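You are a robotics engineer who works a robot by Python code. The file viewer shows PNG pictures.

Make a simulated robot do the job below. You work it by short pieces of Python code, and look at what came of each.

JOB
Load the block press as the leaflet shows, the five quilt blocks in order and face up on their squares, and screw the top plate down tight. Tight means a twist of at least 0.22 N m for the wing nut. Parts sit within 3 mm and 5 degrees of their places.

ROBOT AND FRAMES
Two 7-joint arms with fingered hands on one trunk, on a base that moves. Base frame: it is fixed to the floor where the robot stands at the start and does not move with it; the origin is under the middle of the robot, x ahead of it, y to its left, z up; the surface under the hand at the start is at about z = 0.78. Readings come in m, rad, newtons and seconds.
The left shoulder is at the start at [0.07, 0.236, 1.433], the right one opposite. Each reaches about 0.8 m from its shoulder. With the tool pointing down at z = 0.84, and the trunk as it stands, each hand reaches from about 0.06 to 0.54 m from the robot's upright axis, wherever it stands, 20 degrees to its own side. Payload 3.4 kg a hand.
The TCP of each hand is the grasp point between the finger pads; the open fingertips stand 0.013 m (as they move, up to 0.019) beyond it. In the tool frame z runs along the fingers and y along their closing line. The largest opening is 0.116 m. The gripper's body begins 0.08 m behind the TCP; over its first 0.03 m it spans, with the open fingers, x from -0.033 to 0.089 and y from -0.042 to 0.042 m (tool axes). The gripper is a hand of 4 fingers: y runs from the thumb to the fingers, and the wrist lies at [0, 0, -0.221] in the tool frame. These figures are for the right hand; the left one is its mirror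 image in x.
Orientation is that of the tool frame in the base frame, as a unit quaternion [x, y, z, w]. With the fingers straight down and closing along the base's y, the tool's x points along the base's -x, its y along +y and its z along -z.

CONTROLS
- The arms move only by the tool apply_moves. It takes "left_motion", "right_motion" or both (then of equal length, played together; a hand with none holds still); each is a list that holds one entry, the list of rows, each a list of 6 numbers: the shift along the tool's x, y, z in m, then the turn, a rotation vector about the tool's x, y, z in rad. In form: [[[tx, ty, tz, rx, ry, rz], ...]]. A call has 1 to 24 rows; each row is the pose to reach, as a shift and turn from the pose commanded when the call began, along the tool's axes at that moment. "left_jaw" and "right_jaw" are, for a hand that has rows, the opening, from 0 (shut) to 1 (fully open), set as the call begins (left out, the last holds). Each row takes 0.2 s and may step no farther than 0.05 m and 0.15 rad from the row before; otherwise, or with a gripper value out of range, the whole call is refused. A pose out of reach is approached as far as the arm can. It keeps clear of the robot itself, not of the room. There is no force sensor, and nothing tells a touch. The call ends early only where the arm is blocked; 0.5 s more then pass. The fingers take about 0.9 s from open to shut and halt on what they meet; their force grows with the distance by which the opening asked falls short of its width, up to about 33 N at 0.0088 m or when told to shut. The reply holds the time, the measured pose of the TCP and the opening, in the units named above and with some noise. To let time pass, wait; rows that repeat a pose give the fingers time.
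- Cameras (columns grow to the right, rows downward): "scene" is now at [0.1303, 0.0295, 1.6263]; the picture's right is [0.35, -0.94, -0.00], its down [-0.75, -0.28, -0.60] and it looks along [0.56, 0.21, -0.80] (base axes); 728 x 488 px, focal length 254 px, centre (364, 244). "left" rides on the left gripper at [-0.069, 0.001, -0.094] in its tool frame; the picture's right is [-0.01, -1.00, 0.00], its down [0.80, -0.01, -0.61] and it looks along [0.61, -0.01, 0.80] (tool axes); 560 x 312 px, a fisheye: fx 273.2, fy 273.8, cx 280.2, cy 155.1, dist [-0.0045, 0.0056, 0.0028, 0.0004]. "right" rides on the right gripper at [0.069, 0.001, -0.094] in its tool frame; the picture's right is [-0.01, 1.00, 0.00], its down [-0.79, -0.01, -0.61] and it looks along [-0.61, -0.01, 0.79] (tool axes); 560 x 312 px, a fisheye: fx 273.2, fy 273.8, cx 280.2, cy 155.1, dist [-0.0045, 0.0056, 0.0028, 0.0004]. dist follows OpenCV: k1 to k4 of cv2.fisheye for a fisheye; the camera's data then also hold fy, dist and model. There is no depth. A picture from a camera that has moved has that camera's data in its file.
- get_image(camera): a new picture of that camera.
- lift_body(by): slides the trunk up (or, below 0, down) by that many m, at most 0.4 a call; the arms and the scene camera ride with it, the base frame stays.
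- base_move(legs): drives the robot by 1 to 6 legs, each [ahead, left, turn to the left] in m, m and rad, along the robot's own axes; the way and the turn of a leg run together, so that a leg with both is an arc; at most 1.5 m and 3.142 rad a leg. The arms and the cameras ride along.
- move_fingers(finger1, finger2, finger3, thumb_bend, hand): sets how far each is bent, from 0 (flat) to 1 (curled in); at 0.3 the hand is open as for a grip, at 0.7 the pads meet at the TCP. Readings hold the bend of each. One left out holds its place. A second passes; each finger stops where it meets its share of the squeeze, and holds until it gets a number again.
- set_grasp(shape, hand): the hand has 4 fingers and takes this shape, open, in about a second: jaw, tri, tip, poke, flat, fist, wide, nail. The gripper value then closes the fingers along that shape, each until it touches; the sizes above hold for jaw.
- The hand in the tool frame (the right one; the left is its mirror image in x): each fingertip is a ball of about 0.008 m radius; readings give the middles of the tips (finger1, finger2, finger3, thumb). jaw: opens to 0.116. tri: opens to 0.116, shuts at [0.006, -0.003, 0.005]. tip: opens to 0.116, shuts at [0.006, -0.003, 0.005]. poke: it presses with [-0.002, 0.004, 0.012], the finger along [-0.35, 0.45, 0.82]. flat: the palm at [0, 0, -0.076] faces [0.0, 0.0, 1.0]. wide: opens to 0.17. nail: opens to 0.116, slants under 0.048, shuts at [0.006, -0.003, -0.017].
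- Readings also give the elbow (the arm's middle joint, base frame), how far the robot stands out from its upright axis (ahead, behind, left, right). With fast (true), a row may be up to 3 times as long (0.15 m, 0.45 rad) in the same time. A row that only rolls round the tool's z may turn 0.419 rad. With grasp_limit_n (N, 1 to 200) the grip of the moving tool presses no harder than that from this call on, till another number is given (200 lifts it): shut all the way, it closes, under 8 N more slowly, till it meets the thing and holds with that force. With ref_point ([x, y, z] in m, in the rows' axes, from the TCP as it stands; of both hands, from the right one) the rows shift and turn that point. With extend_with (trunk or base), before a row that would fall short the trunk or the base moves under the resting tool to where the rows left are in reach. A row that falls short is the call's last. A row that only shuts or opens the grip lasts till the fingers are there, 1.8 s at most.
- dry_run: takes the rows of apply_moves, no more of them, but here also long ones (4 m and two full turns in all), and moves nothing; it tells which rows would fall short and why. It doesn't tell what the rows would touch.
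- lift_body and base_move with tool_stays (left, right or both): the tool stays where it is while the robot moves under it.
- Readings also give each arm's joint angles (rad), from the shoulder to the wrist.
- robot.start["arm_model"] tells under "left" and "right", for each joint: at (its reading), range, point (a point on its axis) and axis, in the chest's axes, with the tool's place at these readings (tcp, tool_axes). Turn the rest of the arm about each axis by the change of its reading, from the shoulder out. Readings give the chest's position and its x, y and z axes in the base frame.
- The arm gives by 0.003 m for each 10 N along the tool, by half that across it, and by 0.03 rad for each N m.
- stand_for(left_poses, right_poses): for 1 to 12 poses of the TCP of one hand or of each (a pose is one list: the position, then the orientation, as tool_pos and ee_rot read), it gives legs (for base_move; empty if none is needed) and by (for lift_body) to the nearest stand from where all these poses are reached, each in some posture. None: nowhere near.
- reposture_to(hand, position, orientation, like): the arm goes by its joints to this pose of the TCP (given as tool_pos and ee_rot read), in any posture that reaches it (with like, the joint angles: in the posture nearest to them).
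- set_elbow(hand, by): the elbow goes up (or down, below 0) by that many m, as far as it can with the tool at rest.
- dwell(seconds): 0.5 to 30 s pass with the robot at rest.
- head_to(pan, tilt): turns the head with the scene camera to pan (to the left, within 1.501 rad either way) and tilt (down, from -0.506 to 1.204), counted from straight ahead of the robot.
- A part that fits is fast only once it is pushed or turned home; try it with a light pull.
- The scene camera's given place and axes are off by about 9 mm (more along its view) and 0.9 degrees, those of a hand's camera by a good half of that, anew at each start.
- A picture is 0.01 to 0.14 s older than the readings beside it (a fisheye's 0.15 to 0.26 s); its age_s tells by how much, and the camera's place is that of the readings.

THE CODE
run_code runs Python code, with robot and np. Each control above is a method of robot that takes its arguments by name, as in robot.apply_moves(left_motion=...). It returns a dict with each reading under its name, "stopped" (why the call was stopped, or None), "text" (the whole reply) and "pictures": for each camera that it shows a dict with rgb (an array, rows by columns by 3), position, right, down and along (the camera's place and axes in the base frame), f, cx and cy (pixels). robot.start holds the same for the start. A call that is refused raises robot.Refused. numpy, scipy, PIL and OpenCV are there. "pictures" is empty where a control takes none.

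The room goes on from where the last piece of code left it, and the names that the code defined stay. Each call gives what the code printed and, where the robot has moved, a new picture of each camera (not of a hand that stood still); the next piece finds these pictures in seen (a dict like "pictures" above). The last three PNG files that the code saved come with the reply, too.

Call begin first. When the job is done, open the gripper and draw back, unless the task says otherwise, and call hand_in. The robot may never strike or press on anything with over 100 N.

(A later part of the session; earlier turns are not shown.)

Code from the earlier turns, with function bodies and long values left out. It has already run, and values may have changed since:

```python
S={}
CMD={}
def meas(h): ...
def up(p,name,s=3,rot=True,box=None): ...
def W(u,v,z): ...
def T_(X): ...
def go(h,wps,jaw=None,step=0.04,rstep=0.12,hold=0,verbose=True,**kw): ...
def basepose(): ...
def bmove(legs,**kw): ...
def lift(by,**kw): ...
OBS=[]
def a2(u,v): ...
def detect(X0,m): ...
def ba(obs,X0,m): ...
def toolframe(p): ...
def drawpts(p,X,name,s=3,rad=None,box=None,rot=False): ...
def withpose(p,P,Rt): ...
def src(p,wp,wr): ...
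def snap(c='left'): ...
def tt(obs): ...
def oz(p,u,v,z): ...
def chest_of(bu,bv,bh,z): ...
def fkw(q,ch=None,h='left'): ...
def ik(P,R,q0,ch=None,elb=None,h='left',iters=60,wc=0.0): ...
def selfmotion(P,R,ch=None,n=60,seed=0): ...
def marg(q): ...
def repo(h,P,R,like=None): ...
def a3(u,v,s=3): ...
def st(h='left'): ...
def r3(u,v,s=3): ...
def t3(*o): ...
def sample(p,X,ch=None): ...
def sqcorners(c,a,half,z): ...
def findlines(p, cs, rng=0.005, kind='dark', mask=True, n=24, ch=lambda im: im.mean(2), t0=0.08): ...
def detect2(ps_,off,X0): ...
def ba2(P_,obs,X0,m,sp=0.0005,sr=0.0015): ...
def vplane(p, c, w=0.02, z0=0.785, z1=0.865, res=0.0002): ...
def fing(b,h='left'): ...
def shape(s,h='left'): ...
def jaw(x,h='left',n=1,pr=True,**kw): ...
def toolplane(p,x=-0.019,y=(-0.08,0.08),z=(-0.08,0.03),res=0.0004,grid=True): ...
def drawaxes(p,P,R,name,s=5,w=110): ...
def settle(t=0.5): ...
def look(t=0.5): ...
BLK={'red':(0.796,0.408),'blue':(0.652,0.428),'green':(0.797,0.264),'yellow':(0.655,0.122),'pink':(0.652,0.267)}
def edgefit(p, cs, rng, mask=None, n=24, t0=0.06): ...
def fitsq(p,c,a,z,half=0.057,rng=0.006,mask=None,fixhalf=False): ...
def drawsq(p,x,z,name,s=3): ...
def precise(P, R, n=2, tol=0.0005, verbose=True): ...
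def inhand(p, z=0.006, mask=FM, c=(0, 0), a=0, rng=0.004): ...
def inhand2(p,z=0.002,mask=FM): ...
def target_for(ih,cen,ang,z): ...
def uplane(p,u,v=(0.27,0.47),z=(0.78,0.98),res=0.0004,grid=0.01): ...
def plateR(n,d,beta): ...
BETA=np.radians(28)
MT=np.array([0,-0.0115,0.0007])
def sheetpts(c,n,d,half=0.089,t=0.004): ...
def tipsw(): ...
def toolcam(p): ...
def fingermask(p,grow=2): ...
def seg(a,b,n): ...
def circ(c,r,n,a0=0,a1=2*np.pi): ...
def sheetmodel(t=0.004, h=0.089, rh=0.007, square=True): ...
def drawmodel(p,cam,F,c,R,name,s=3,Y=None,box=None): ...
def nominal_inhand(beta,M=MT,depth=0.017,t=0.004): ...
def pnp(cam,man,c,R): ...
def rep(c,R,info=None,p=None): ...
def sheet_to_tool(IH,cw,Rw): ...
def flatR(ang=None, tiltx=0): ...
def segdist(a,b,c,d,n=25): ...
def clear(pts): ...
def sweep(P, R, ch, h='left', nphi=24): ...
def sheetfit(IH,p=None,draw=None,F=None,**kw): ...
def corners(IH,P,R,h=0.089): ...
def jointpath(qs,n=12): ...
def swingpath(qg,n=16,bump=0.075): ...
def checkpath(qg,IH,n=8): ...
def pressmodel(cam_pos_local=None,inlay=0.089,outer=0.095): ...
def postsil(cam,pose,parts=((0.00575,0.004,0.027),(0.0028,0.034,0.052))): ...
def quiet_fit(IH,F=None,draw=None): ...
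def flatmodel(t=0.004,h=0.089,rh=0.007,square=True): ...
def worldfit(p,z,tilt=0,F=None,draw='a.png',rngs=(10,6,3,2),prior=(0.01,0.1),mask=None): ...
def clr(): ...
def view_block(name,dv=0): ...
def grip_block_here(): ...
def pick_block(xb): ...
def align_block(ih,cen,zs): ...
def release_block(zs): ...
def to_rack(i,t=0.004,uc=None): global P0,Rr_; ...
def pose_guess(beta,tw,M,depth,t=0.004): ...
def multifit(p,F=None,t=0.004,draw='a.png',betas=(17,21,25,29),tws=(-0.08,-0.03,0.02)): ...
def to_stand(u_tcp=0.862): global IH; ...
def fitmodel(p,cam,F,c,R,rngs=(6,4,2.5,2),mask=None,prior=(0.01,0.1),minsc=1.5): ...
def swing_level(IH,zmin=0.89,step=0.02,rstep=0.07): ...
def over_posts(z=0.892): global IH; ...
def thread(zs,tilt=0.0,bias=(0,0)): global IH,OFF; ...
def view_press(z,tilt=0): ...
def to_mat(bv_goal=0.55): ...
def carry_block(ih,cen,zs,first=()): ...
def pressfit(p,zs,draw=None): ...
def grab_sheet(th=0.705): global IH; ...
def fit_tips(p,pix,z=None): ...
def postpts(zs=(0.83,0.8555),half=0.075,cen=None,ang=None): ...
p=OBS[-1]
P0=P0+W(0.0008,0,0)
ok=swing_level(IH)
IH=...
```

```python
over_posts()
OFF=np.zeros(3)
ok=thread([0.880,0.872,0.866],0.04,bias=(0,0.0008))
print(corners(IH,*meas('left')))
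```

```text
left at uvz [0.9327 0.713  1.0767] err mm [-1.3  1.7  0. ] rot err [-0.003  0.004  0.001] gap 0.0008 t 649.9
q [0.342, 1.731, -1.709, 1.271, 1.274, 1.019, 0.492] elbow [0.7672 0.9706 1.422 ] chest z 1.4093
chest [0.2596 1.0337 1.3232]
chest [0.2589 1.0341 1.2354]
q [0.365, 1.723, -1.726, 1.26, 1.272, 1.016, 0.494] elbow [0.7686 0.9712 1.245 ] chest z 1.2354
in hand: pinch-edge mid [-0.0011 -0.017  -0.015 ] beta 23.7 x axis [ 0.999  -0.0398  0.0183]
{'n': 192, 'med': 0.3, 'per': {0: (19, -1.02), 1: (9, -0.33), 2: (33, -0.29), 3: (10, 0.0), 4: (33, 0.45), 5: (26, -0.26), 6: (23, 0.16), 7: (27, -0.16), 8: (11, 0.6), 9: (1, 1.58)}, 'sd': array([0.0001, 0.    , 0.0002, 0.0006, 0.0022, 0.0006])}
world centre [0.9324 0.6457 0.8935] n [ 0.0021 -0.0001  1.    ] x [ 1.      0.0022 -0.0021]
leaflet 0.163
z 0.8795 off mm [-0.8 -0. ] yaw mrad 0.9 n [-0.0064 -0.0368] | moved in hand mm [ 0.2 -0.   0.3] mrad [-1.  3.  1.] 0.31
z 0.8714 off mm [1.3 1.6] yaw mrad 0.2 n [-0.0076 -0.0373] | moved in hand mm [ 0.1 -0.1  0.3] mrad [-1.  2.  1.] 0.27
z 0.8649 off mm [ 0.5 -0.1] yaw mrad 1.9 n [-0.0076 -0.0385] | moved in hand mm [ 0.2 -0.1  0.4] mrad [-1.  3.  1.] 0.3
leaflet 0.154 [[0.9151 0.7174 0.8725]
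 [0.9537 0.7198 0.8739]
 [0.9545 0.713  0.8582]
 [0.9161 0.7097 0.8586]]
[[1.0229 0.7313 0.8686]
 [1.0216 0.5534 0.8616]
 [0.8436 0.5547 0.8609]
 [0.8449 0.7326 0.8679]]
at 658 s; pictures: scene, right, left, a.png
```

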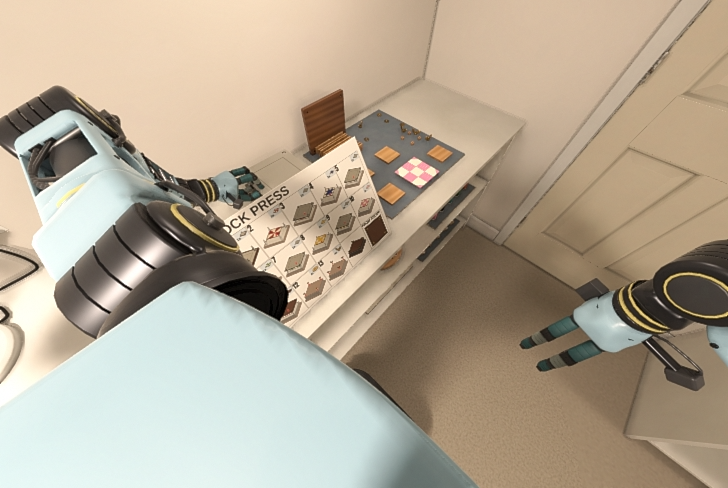

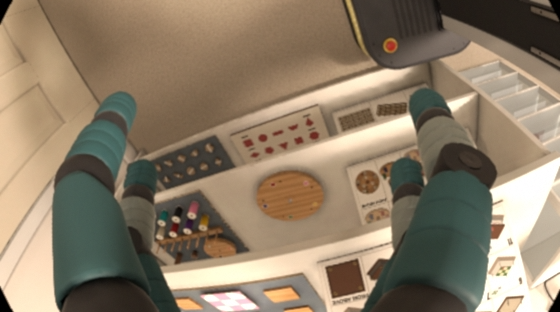

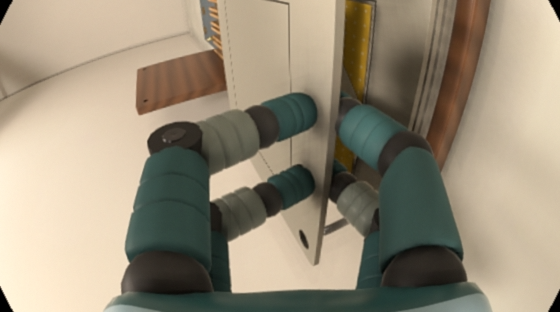

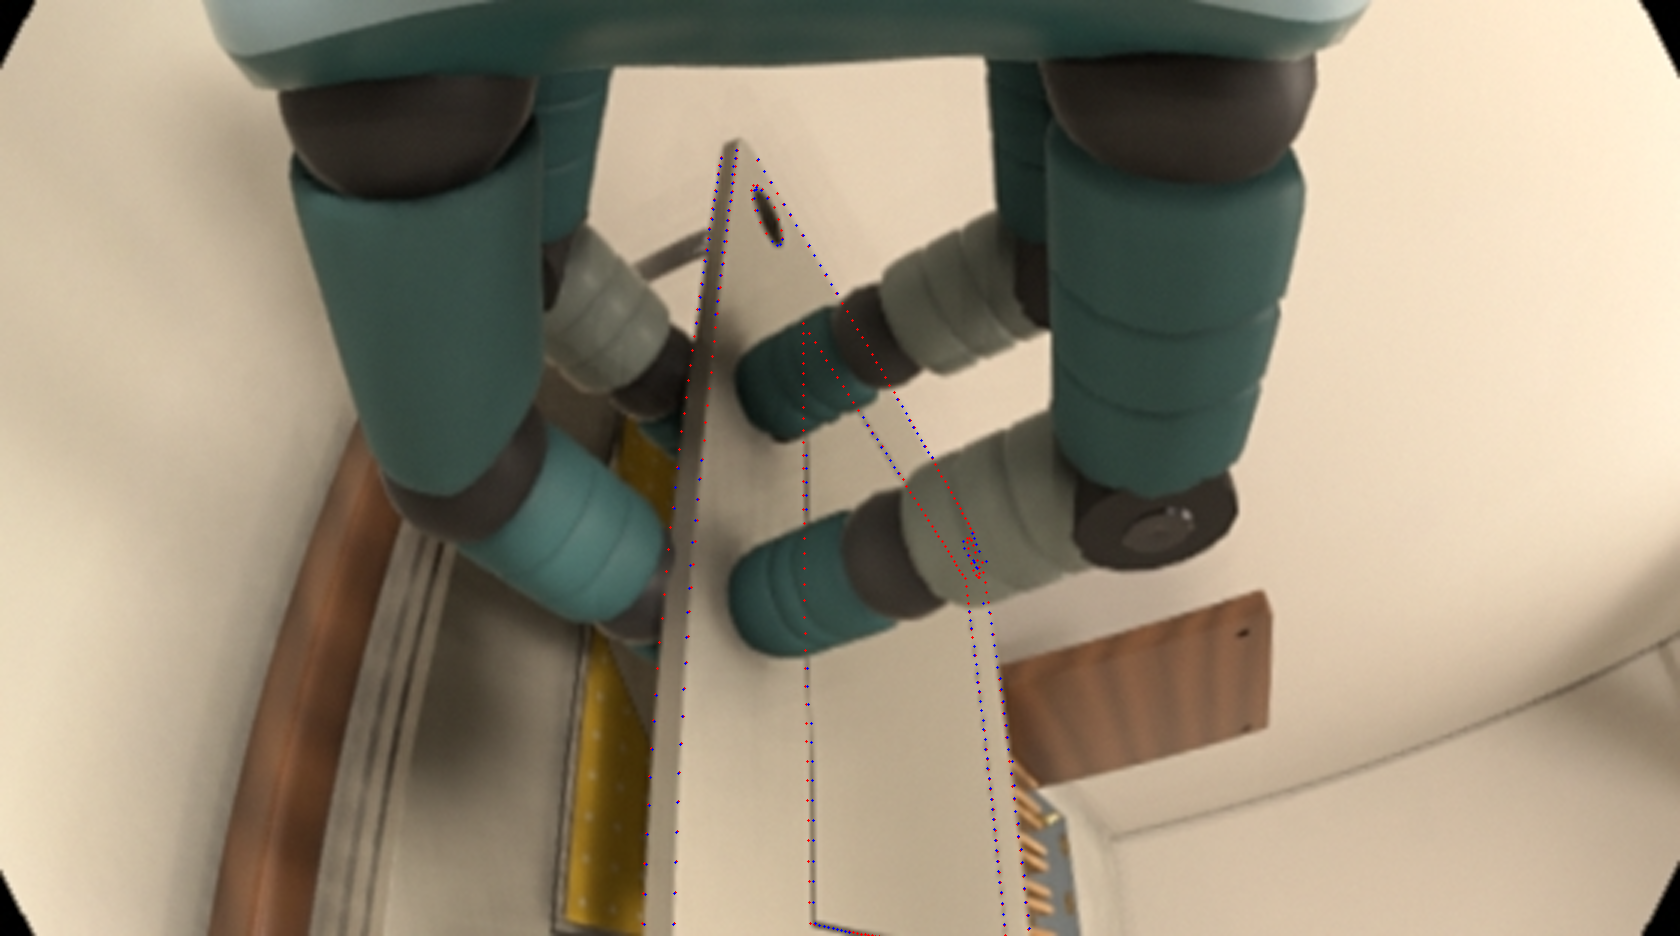

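```python
ok=thread([0.860,0.855],0.04,bias=(0,0.0008))
if ok: ok=thread([0.851],0.06,bias=(0,0.0008))
if ok: ok=thread([0.847],0.08,bias=(0,0.0006))
if ok: ok=thread([0.844],0.095,bias=(0,0.0005))
print(corners(IH,*meas('left')),S['left_bend'])
```

```text
z 0.8599 off mm [-0.7 -0.1] yaw mrad 1.3 n [-0.0071 -0.0387] | moved in hand mm [ 0.2 -0.1  0.2] mrad [-1.  3.  1.] 0.3
z 0.855 off mm [0.2 0.8] yaw mrad 1.8 n [-0.0074 -0.0364] | moved in hand mm [ 0.3 -0.1  0.4] mrad [-1.  4.  1.] 0.28
leaflet 0.149 [[0.9153 0.7183 0.8633]
 [0.9539 0.7206 0.8647]
 [0.9547 0.7138 0.849 ]
 [0.9163 0.7105 0.8494]]
z 0.8501 off mm [0.8 2. ] yaw mrad 1.1 n [-0.0059 -0.057 ] | moved in hand mm [ 0.1 -0.1  0.1] mrad [-0.  2.  0.] 0.25
leaflet 0.149 [[0.9152 0.7191 0.8593]
 [0.9538 0.7214 0.8606]
 [0.9545 0.7149 0.8448]
 [0.9161 0.7116 0.8452]]
z 0.8478 off mm [-0.8  1.7] yaw mrad -4.9 n [-0.0014 -0.0774] | moved in hand mm [-0.4 -0.1 -0.7] mrad [ 1. -5.  0.] 0.23
leaflet 0.15 [[0.9138 0.7165 0.8577]
 [0.9524 0.7188 0.8591]
 [0.9531 0.7126 0.8431]
 [0.9148 0.7093 0.8434]]
z 0.8447 off mm [-1.2  0.3] yaw mrad -6.5 n [-0.0035 -0.0919] | moved in hand mm [-0.3 -0.1 -0.6] mrad [ 0. -4. -0.] 0.22
leaflet 0.15 [[0.9139 0.7168 0.8565]
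 [0.9525 0.719  0.858 ]
 [0.9533 0.7131 0.8419]
 [0.9149 0.7098 0.8421]]
[[1.0217 0.7306 0.8533]
 [1.02   0.5534 0.8367]
 [0.842  0.5551 0.8361]
 [0.8437 0.7323 0.8527]] [0.78, 0.79, 0.64, 0.7]
at 664 s; pictures: scene, left, a.png
```

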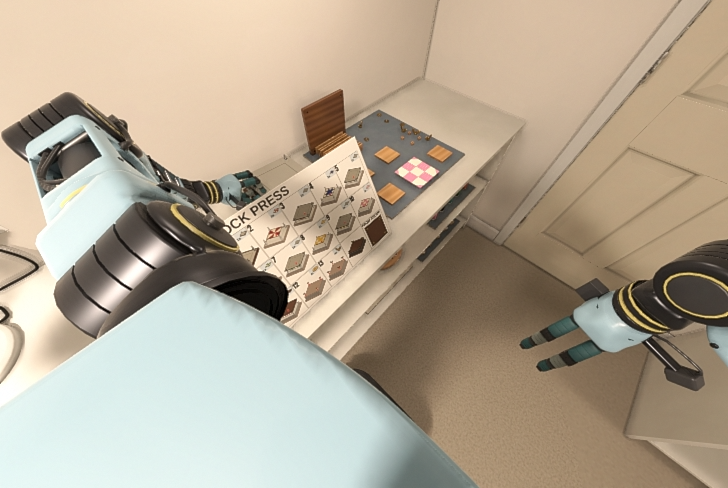

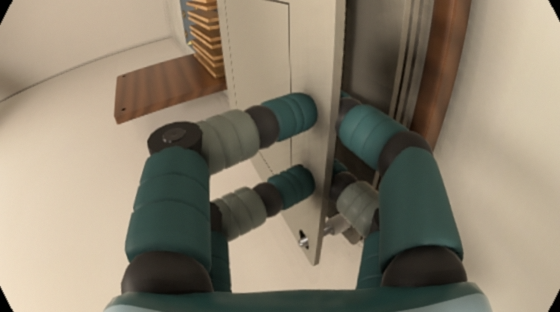

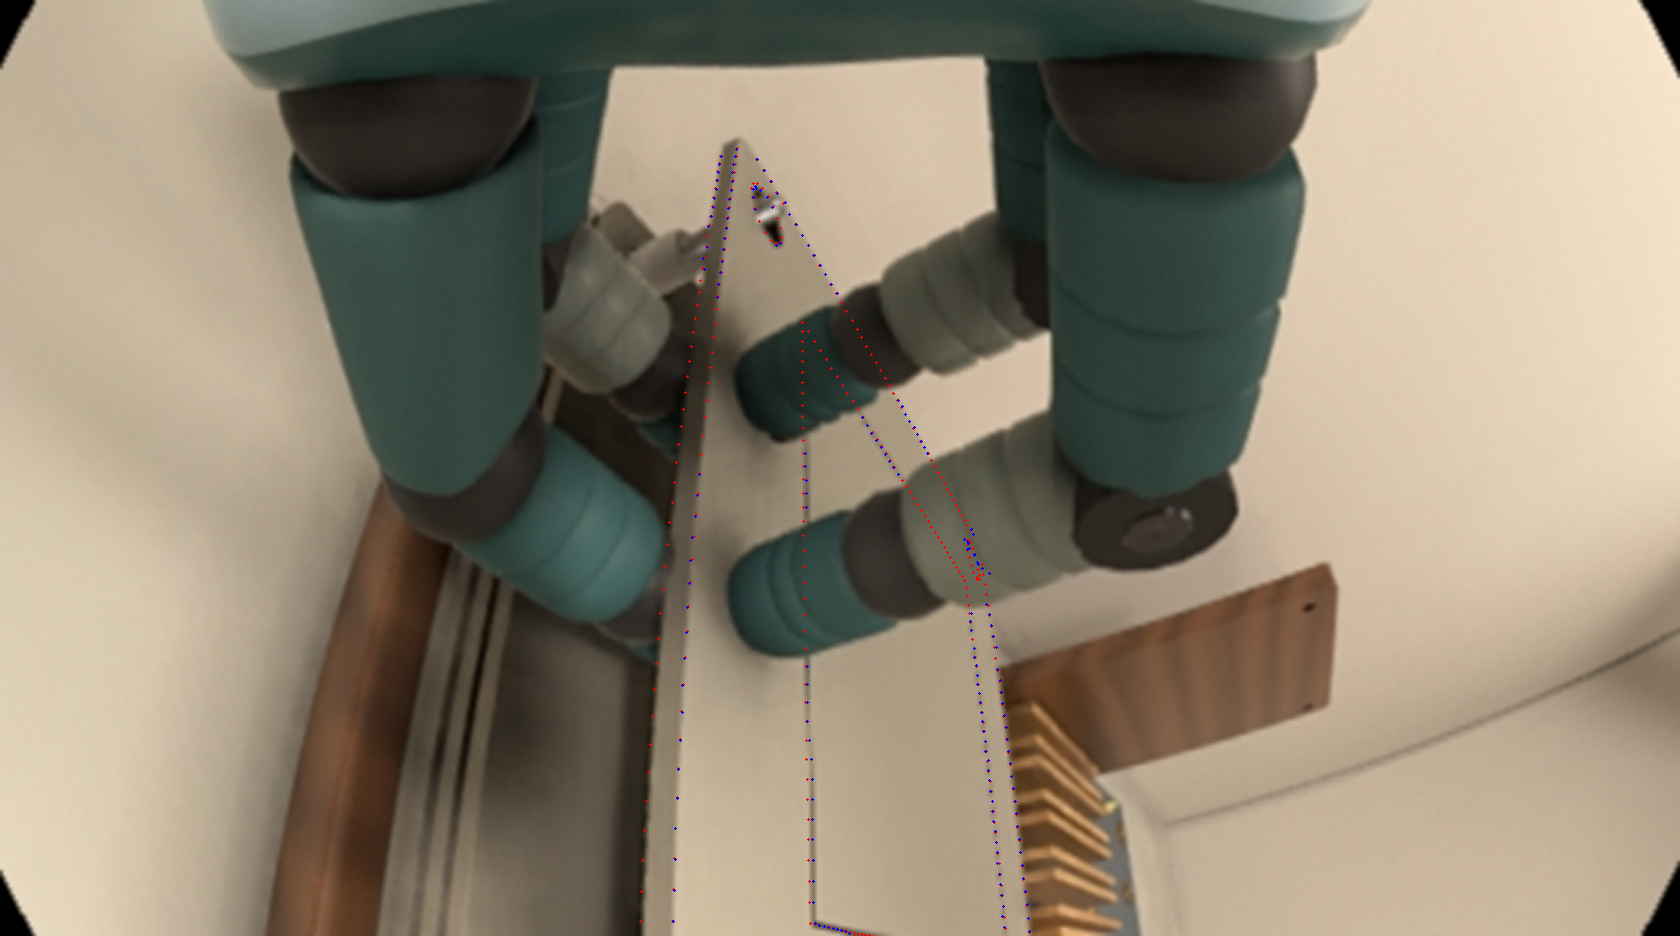

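```python
ok=thread([0.8425,0.8415],0.11,bias=(0.0003,0.0005))
print(corners(IH,*meas('left')),S['left_bend'])
fing([None,None,0.645,0.68])
fing([0.72,0.72,None,None])
p=look(); up(p,'b.png',3,True); print(tipsw())
```

```text
z 0.8423 off mm [-0.4  0.8] yaw mrad -11.2 n [-0.0023 -0.1119] | moved in hand mm [-0.7 -0.5 -0.9] mrad [ 5. -9.  3.] 0.22
z 0.8419 off mm [0.4 2. ] yaw mrad -12.7 n [-0.0025 -0.1041] | moved in hand mm [-0.9  0.  -1.4] mrad [ -2. -10.   4.] 0.27
leaflet 0.15 [[0.9165 0.7177 0.8547]
 [0.9548 0.7188 0.8555]
 [0.9556 0.7131 0.8393]
 [0.9172 0.7098 0.8395]]
[[1.024  0.7305 0.851 ]
 [1.0224 0.5536 0.8318]
 [0.8444 0.5552 0.8313]
 [0.846  0.7322 0.8504]] [0.78, 0.79, 0.64, 0.7]
bend [0.76, 0.78, 0.63, 0.7] gap 0.0035 [[-0.0187, -0.0022, -0.0043], [0.0185, -0.0054, -0.0058], [0.0191, -0.0177, 0.0069], [-0.0185, -0.0149, 0.0089]]
bend [0.72, 0.72, 0.66, 0.68] gap 0.0075 [[-0.019, 0.006, 0.0014], [0.0186, 0.0051, 0.0022], [0.0185, -0.0134, 0.0057], [-0.0192, -0.0157, 0.0075]]
[[0.9164 0.7088 0.8578]
 [0.9539 0.7053 0.8605]
 [0.9562 0.7174 0.8368]
 [0.9175 0.7127 0.8369]]
at 670 s; pictures: scene, left, a.png, b.png
```

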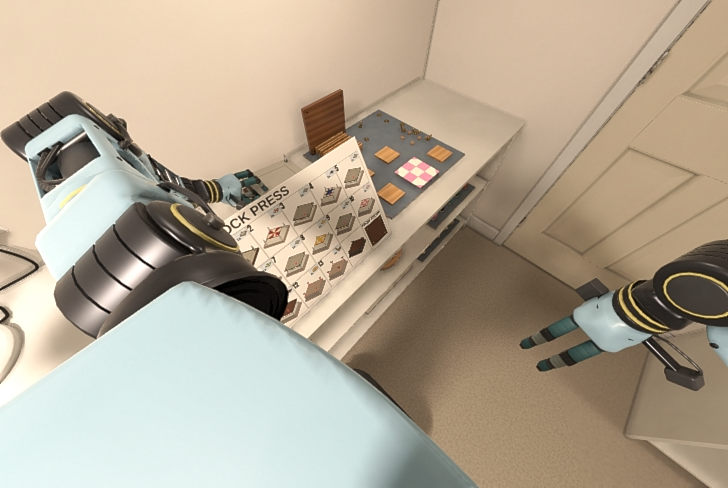

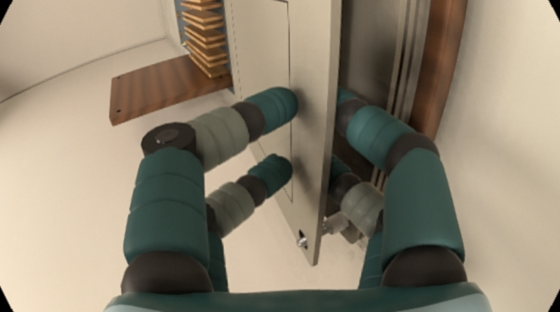

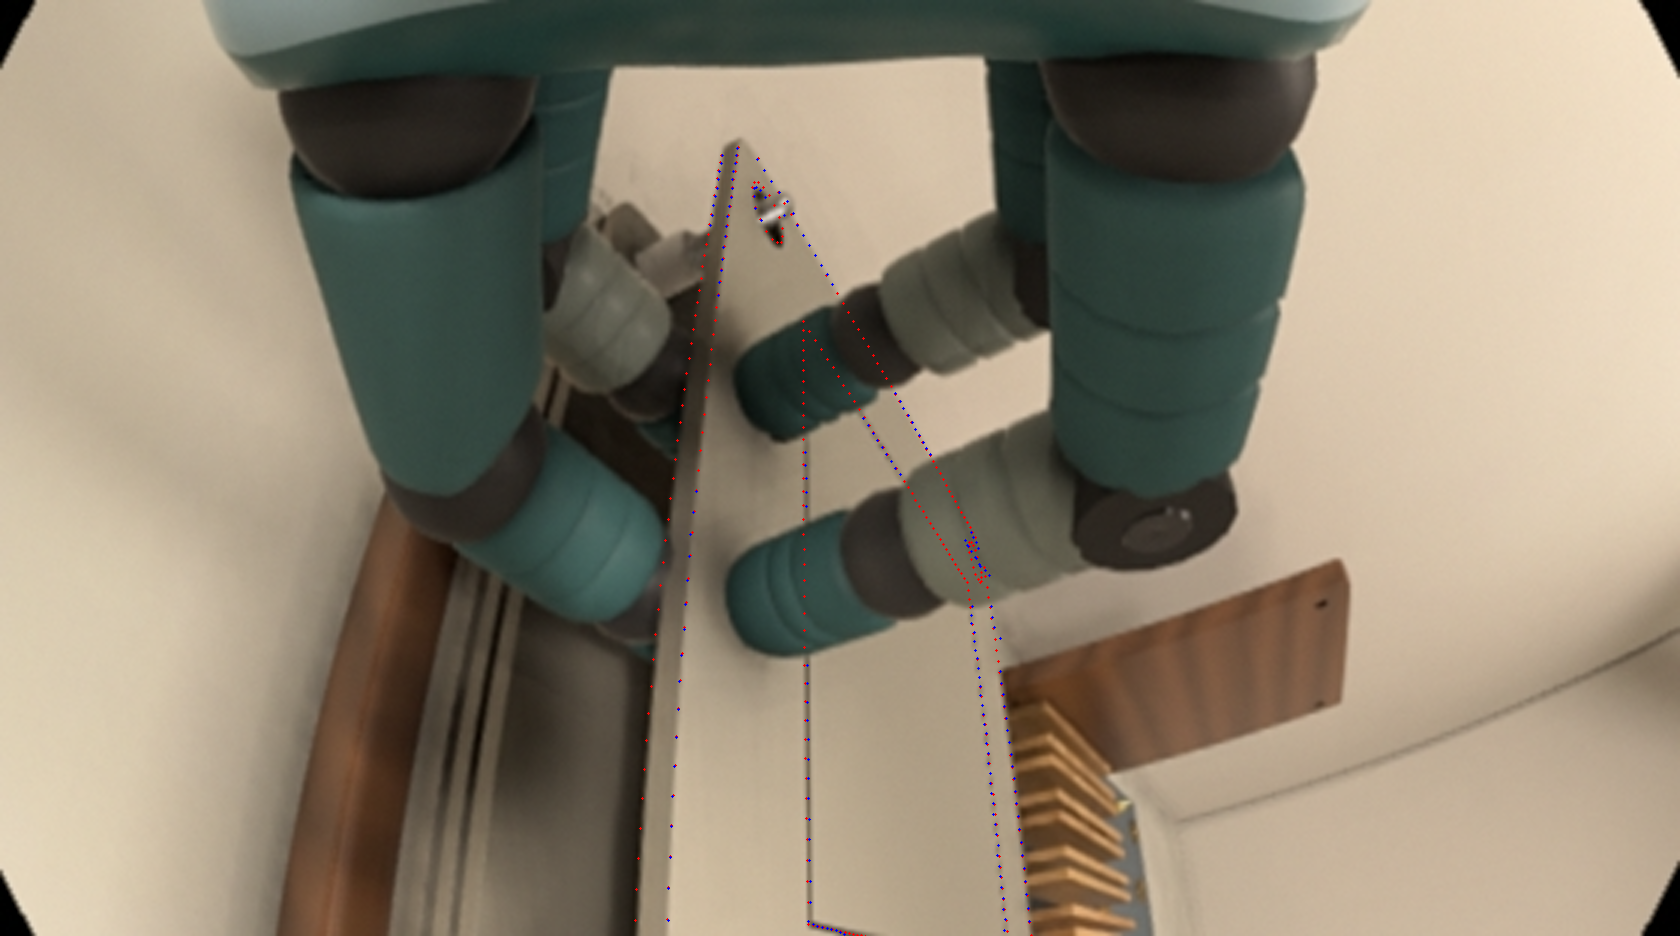

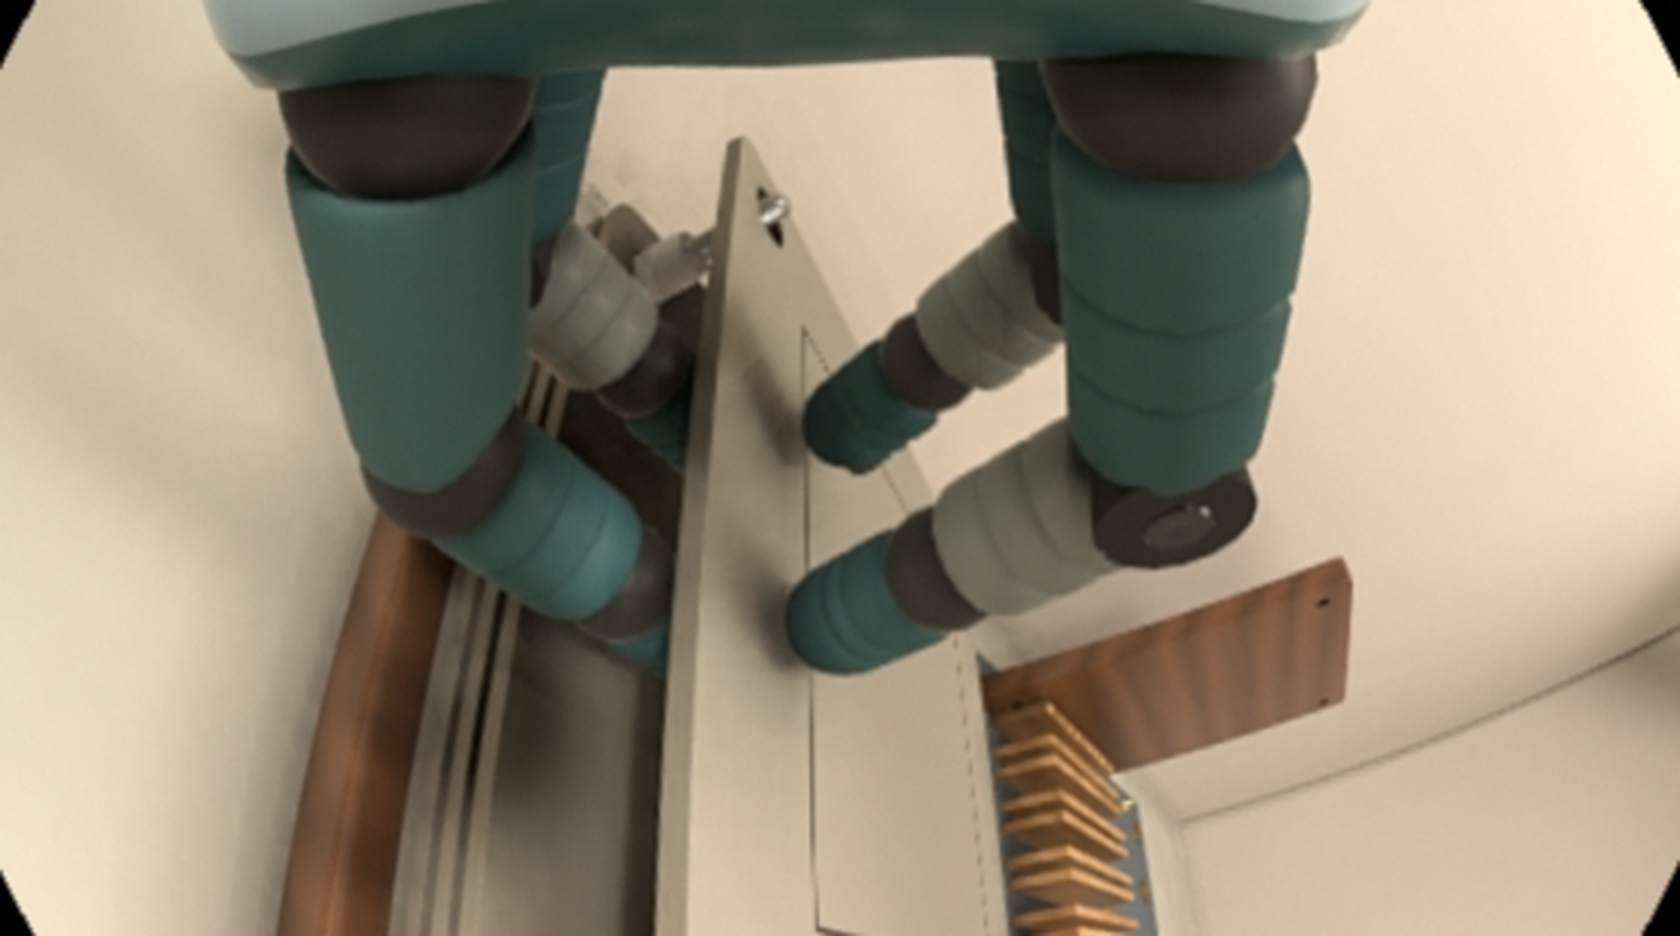

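```python
P=CMD['left'][0]
go('left',[(P+W(0,0.045,0),None,0.005)],hold=1)
p=look(); up(p,'b.png',3,True); print(tipsw())
go('left',[(P+W(0,0.055,0.09),None,0.02)],hold=1)
c,R=view_press(0.8285)
```

```text
left at uvz [0.9338 0.7548 0.8565] err mm [-0.8 -0.7 -0.7] rot err [ 0.002 -0.007 -0.002] gap 0.0014 t 672.3
[[0.914  0.7509 0.8588]
 [0.9526 0.7494 0.8606]
 [0.9542 0.7594 0.8409]
 [0.9152 0.7561 0.8435]]
left at uvz [0.9324 0.7644 0.946 ] err mm [-2.2 -1.  -1.2] rot err [ 0.002 -0.007 -0.002] gap 0.0011 t 674.7
jaw bend [0.33, 0.33, 0.33, 0.31] gap 0.1136 [[-0.0189, 0.0611, 0.0062], [0.0194, 0.0605, 0.0062], [0.0186, -0.0616, 0.0058], [-0.0195, -0.063, 0.0051]]
chest [0.2596 1.0347 1.2923]
left at uvz [0.8848 0.6991 0.9406] err mm [-0.2 -0.9  0.6] rot err [-0.006  0.001  0.002] gap 0.116 t 679.4
q [-0.213, 2.016, -1.025, 1.587, 0.728, 0.394, 1.127] elbow [0.7477 0.9245 1.3819] chest z 1.2923
top z 0.8279 off mm [0.2 0.3] yaw mrad -0.3 n [0.0018 0.0024] med 0.21 corner z [0.8275 0.8279 0.8282 0.8278]
press seen off mm [-1.6  0.1 -0. ] mrad [-8.9  0.6 -5.8] 0.34 58
at 680 s; pictures: scene, right, left, b.png, a.png
```

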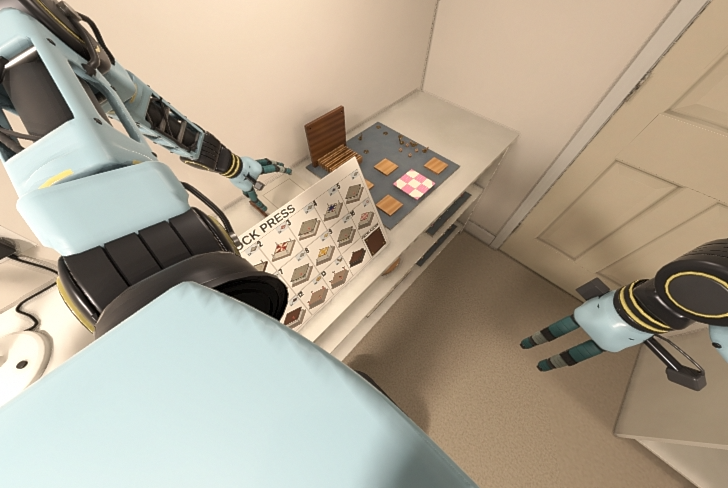

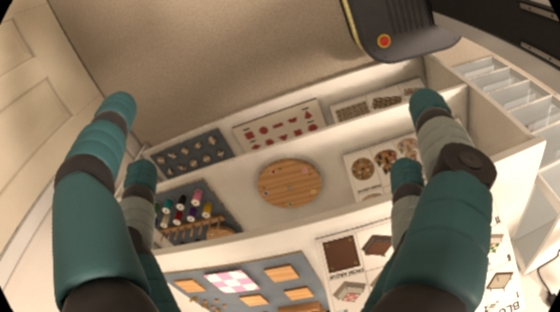

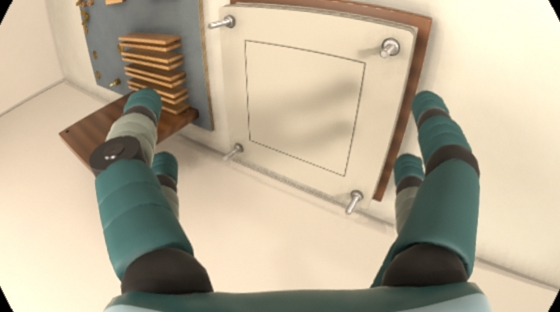

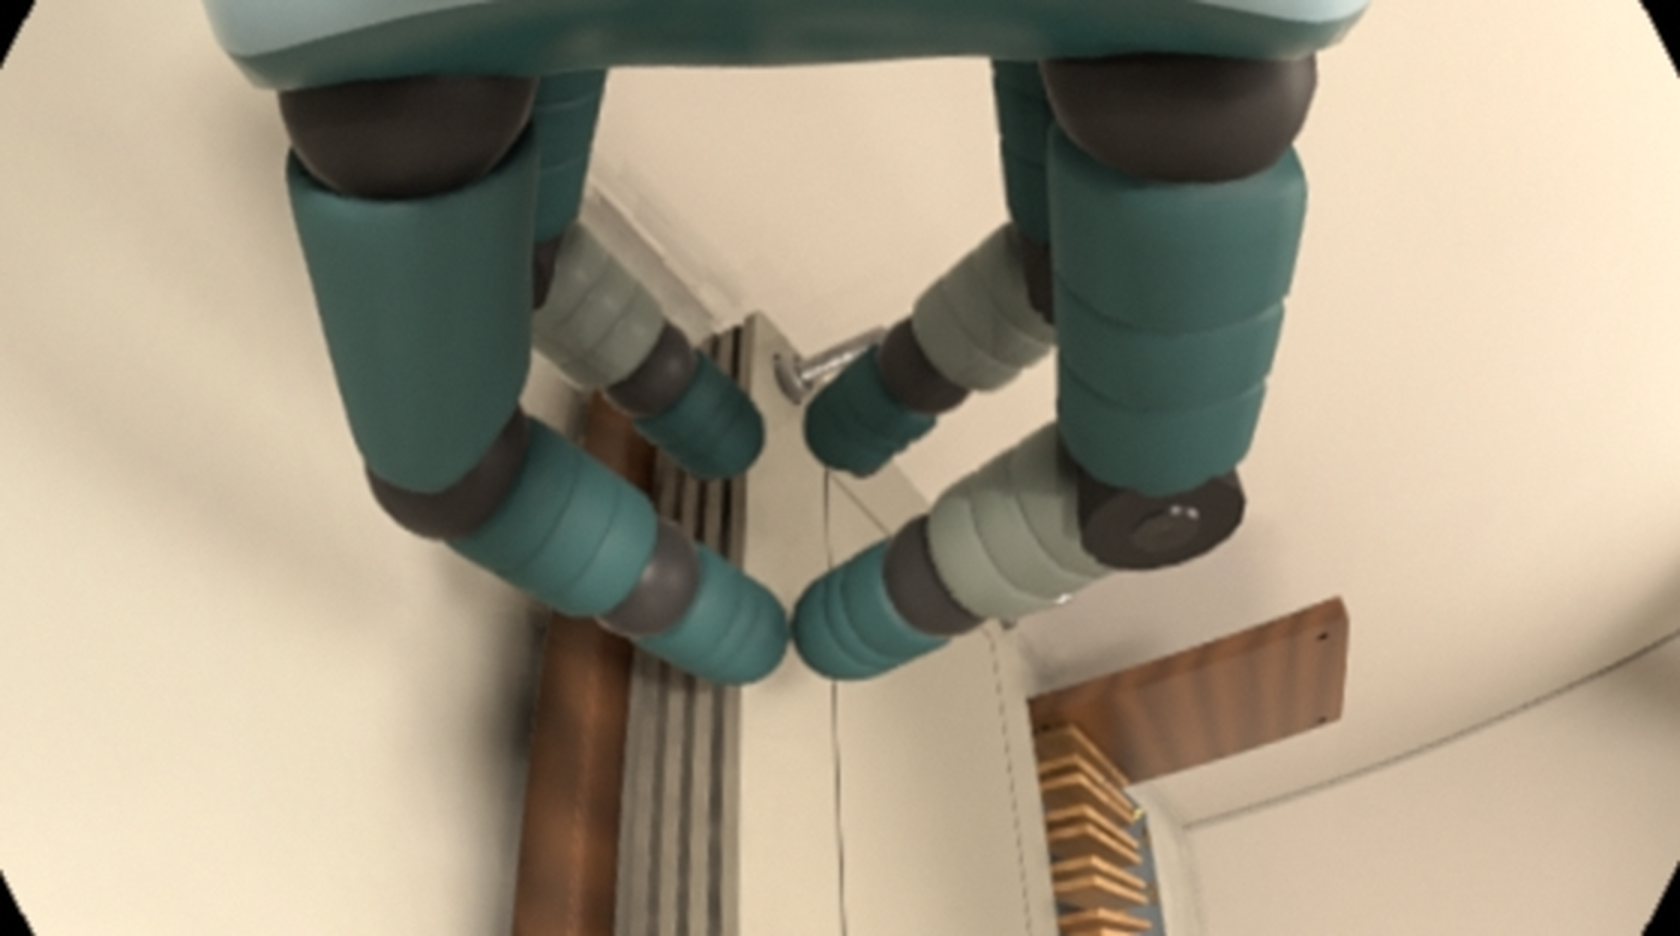

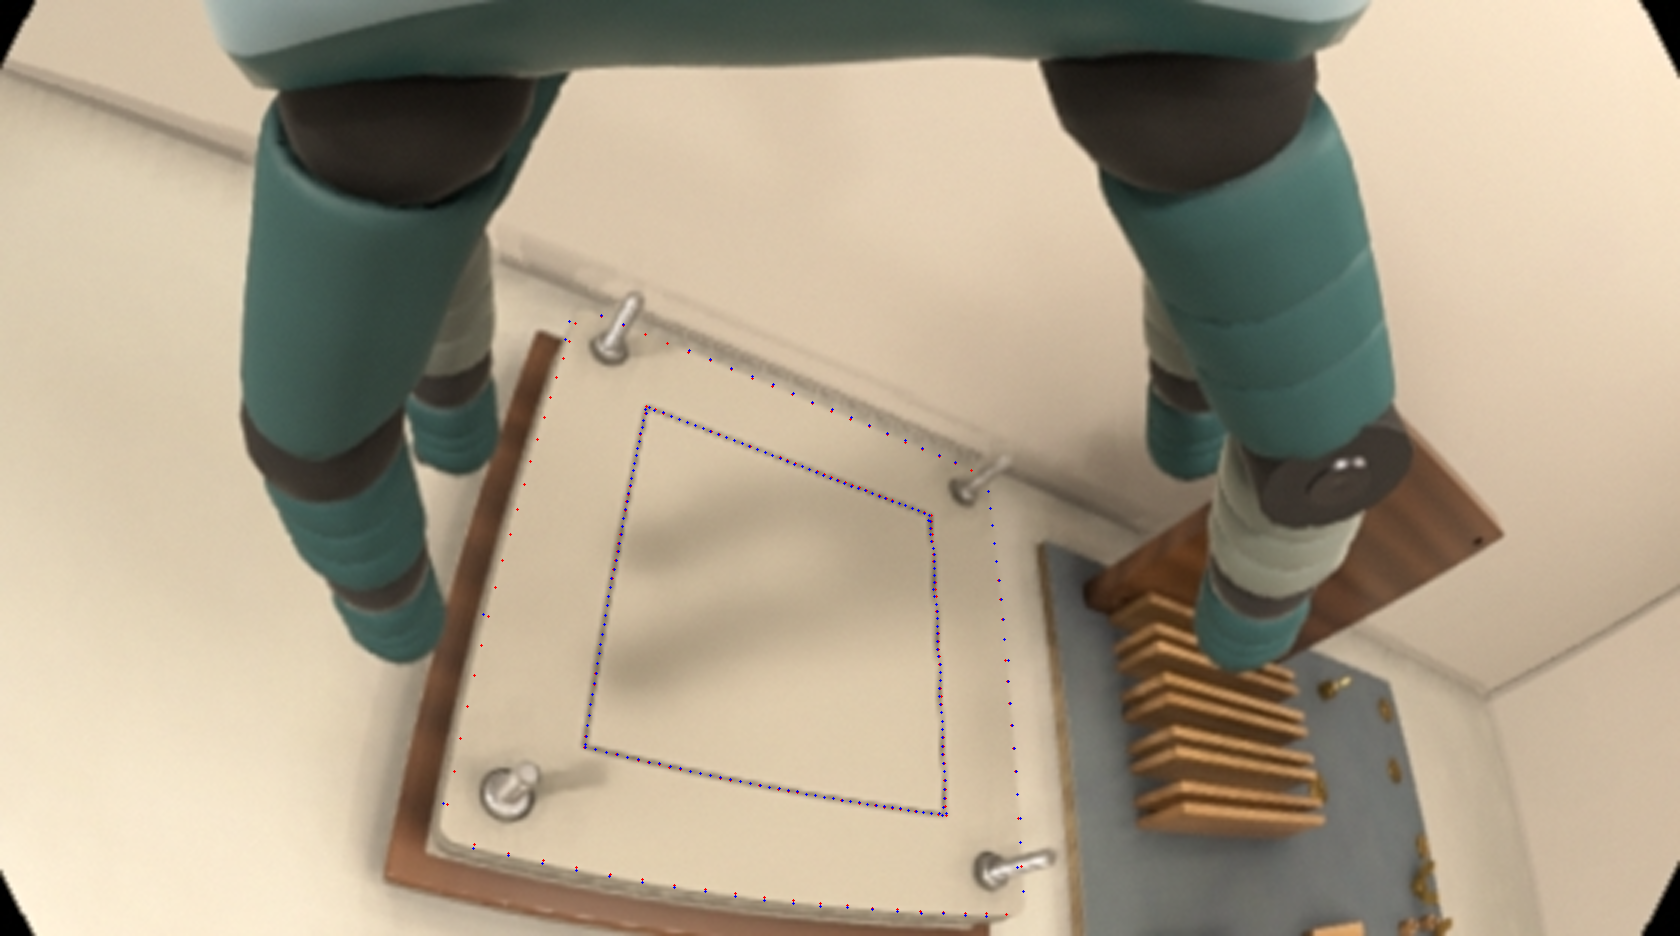

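```python
OB_press4=OBS[-1]
to_mat(0.545)
shape('wide'); jaw(0.75,n=6)
xb=view_block('pink')
lift(1.305-S['chest position'][2],tool_stays='left')
print(basepose())
```

```text
chest [0.2602 1.0328 1.391 ]
left at uvz [0.8282 0.7702 1.0484] err mm [-1.8  0.2  3.4] rot err [ 0.    -0.003 -0.   ] gap 0.116 t 683.3
q [-0.62, 2.47, -0.881, 1.934, 0.703, 0.25, 1.435] elbow [0.6766 0.8303 1.545 ] chest z 1.3911
base u,v,h [ 0.2407  0.5488 -1.579 ] t 686.6
[0.8137 0.2825 1.0467]
[0.74   0.2755 1.04  ] [0.8663 0.2974 1.0731]
left at [0.7393 0.2894 1.0406] q [0.581, 1.997, -1.3, 2.072, 1.593, -0.824, 0.134] elbow [0.7377 0.5151 1.4696] t 688.8
wide bend [0.01, 0.0, 0.0, 0.01] gap 0.1678 [[-0.0189, 0.0906, -0.0112], [0.0191, 0.0937, -0.0131], [0.0191, -0.0921, -0.0122], [-0.019, -0.0934, -0.0129]]
jaw 0.75 bend [0.24, 0.24, 0.24, 0.29] gap 0.1258 [[-0.019, 0.072, 0.0016], [0.0195, 0.0714, 0.0003], [0.0182, -0.0709, 0.0008], [-0.0194, -0.0713, 0.0022]] t 691.7
left at uvz [0.6316 0.2665 0.865 ] err mm [ 0.  -0.2  0. ] rot err [ 0.002 -0.004 -0.001] gap 0.1258 t 694.2
q [0.417, 1.37, -1.368, 1.827, 0.986, -0.764, 0.7] elbow [0.7397 0.4362 1.3179] chest z 1.3904
leaflet 0.243
(array([ 0.6513,  0.2675, -0.0159,  0.057 ]), [24, 24, 24, 24], 0.1) 0.1258
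chest [0.2435 0.5476 1.3049]
[ 0.2407  0.5493 -1.579 ]
at 697 s; pictures: scene, right, left, a.png
```

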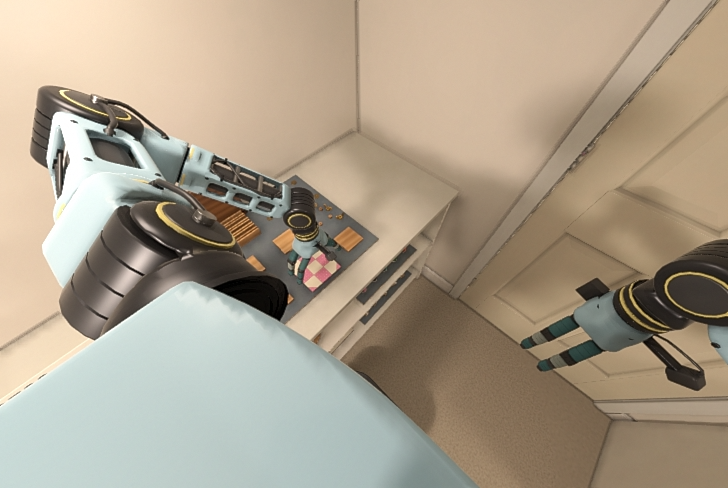

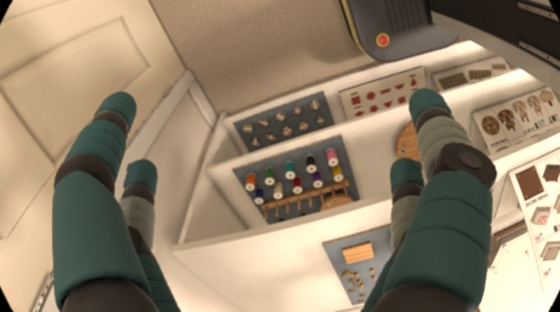

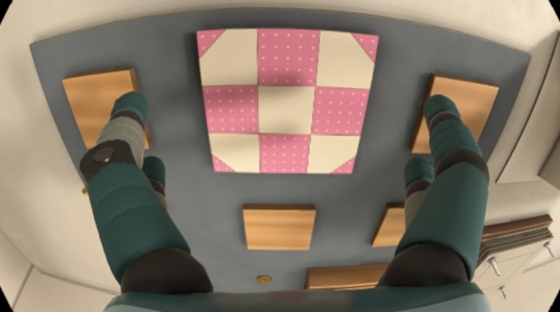

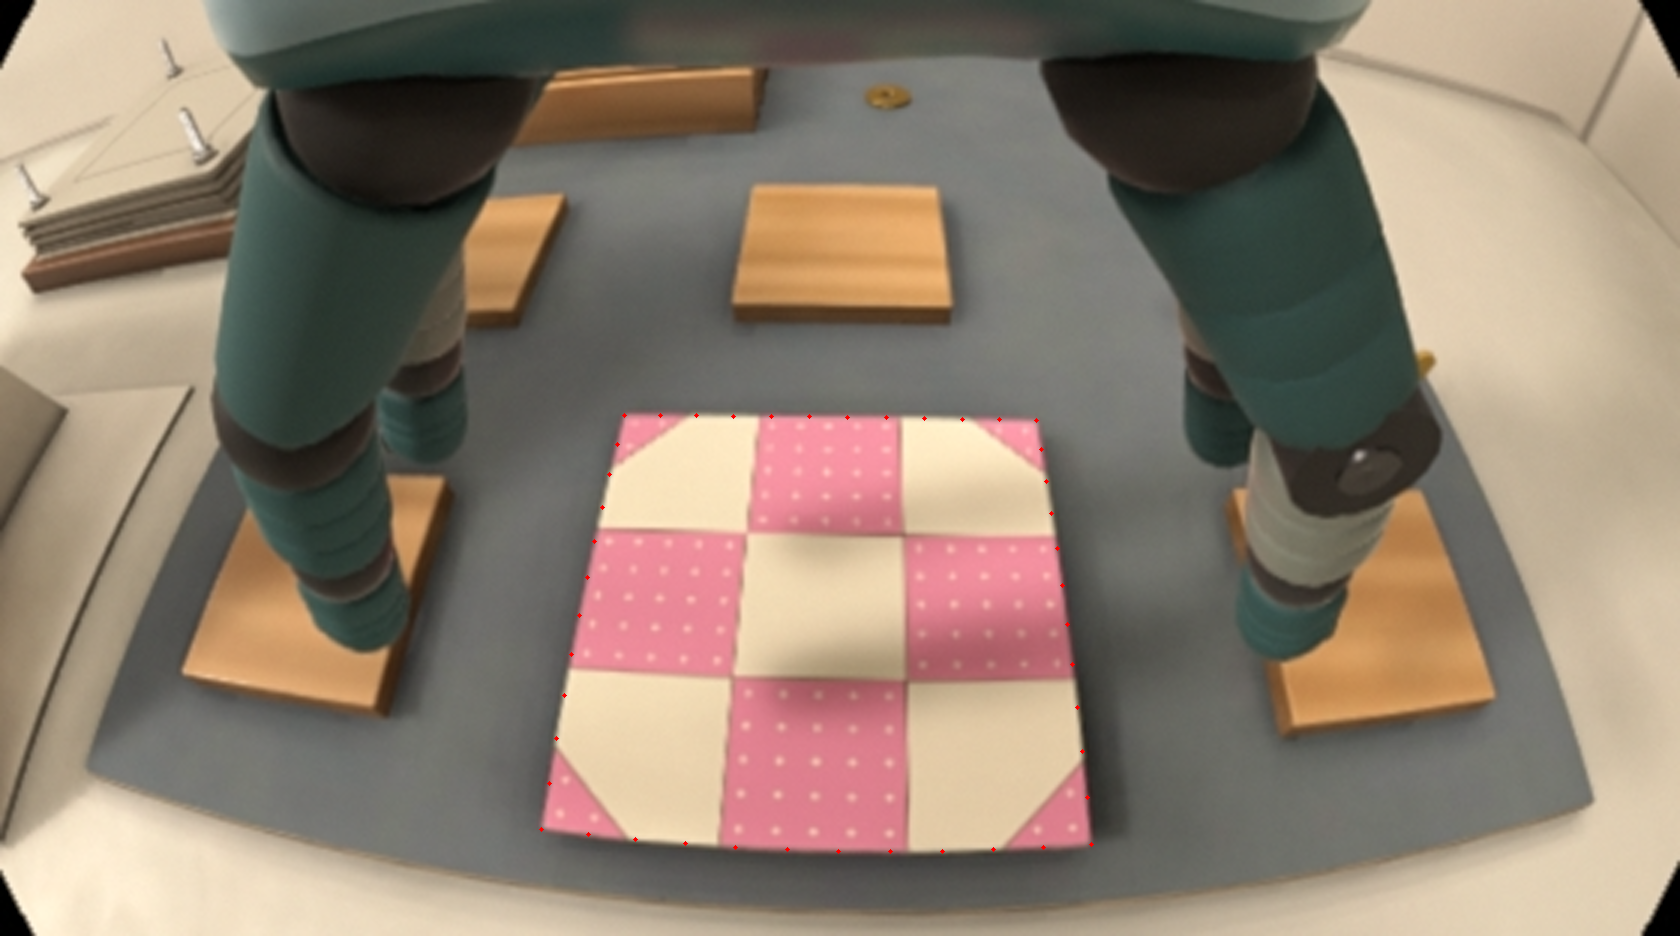

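```python
BLK['pink']=tuple(xb[:2])
bu,bv,bh=basepose(); bmove([[bv-0.549,0.252-bu,-1.582-bh]])
xb=view_block('pink')
assert xb[3]>0.0565 and abs(xb[0]-0.6513)<0.004
ih=pick_block(xb)
```

```text
base u,v,h [ 0.252   0.5485 -1.588 ] t 697.6
left at uvz [0.634  0.2678 0.8647] err mm [ 2.7  0.3 -0.3] rot err [ 0.002  0.    -0.005] gap 0.1258 t 698.6
q [0.511, 1.597, -1.335, 2.121, 1.079, -0.88, 0.716] elbow [0.7619 0.4546 1.2917] chest z 1.3061
leaflet 0.227
(array([ 0.6525,  0.2676, -0.0151,  0.0571]), [24, 24, 24, 24], 0.1) 0.1258
left at uvz [0.6544 0.2678 0.8006] err mm [ 1.9  0.2 -0.9] rot err [0.002 0.002 0.002] gap 0.1258 t 700.9
before 0.8005 [-0.0027 -0.0002 -0.0021  0.0014] 0.08
before 0.7993 [-0.0027 -0.0001 -0.0025 -0.0005] 0.09
jaw 0.6 bend [0.31, 0.31, 0.32, 0.33] gap 0.1086 [[-0.0194, 0.0653, 0.0035], [0.0187, 0.0642, 0.0045], [0.0188, -0.064, 0.0043], [-0.0189, -0.0629, 0.0044]] t 703.9
shut 0.1086 0.7999 (array([-0.0026, -0.0002,  0.0028,  0.0004]), 0.03)
left at uvz [0.6545 0.2688 0.8117] err mm [ 2.   1.2 -0.5] rot err [0.002 0.002 0.002] gap 0.1086 t 705.4
705.9 0.1086 0.812 [-0.0026 -0.0002  0.0025  0.0009] 0.05
707.4 0.1086 0.8119 [-0.0026 -0.0002  0.0021  0.0009] 0.07
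at 707 s; pictures: scene, right, left, a.png
```

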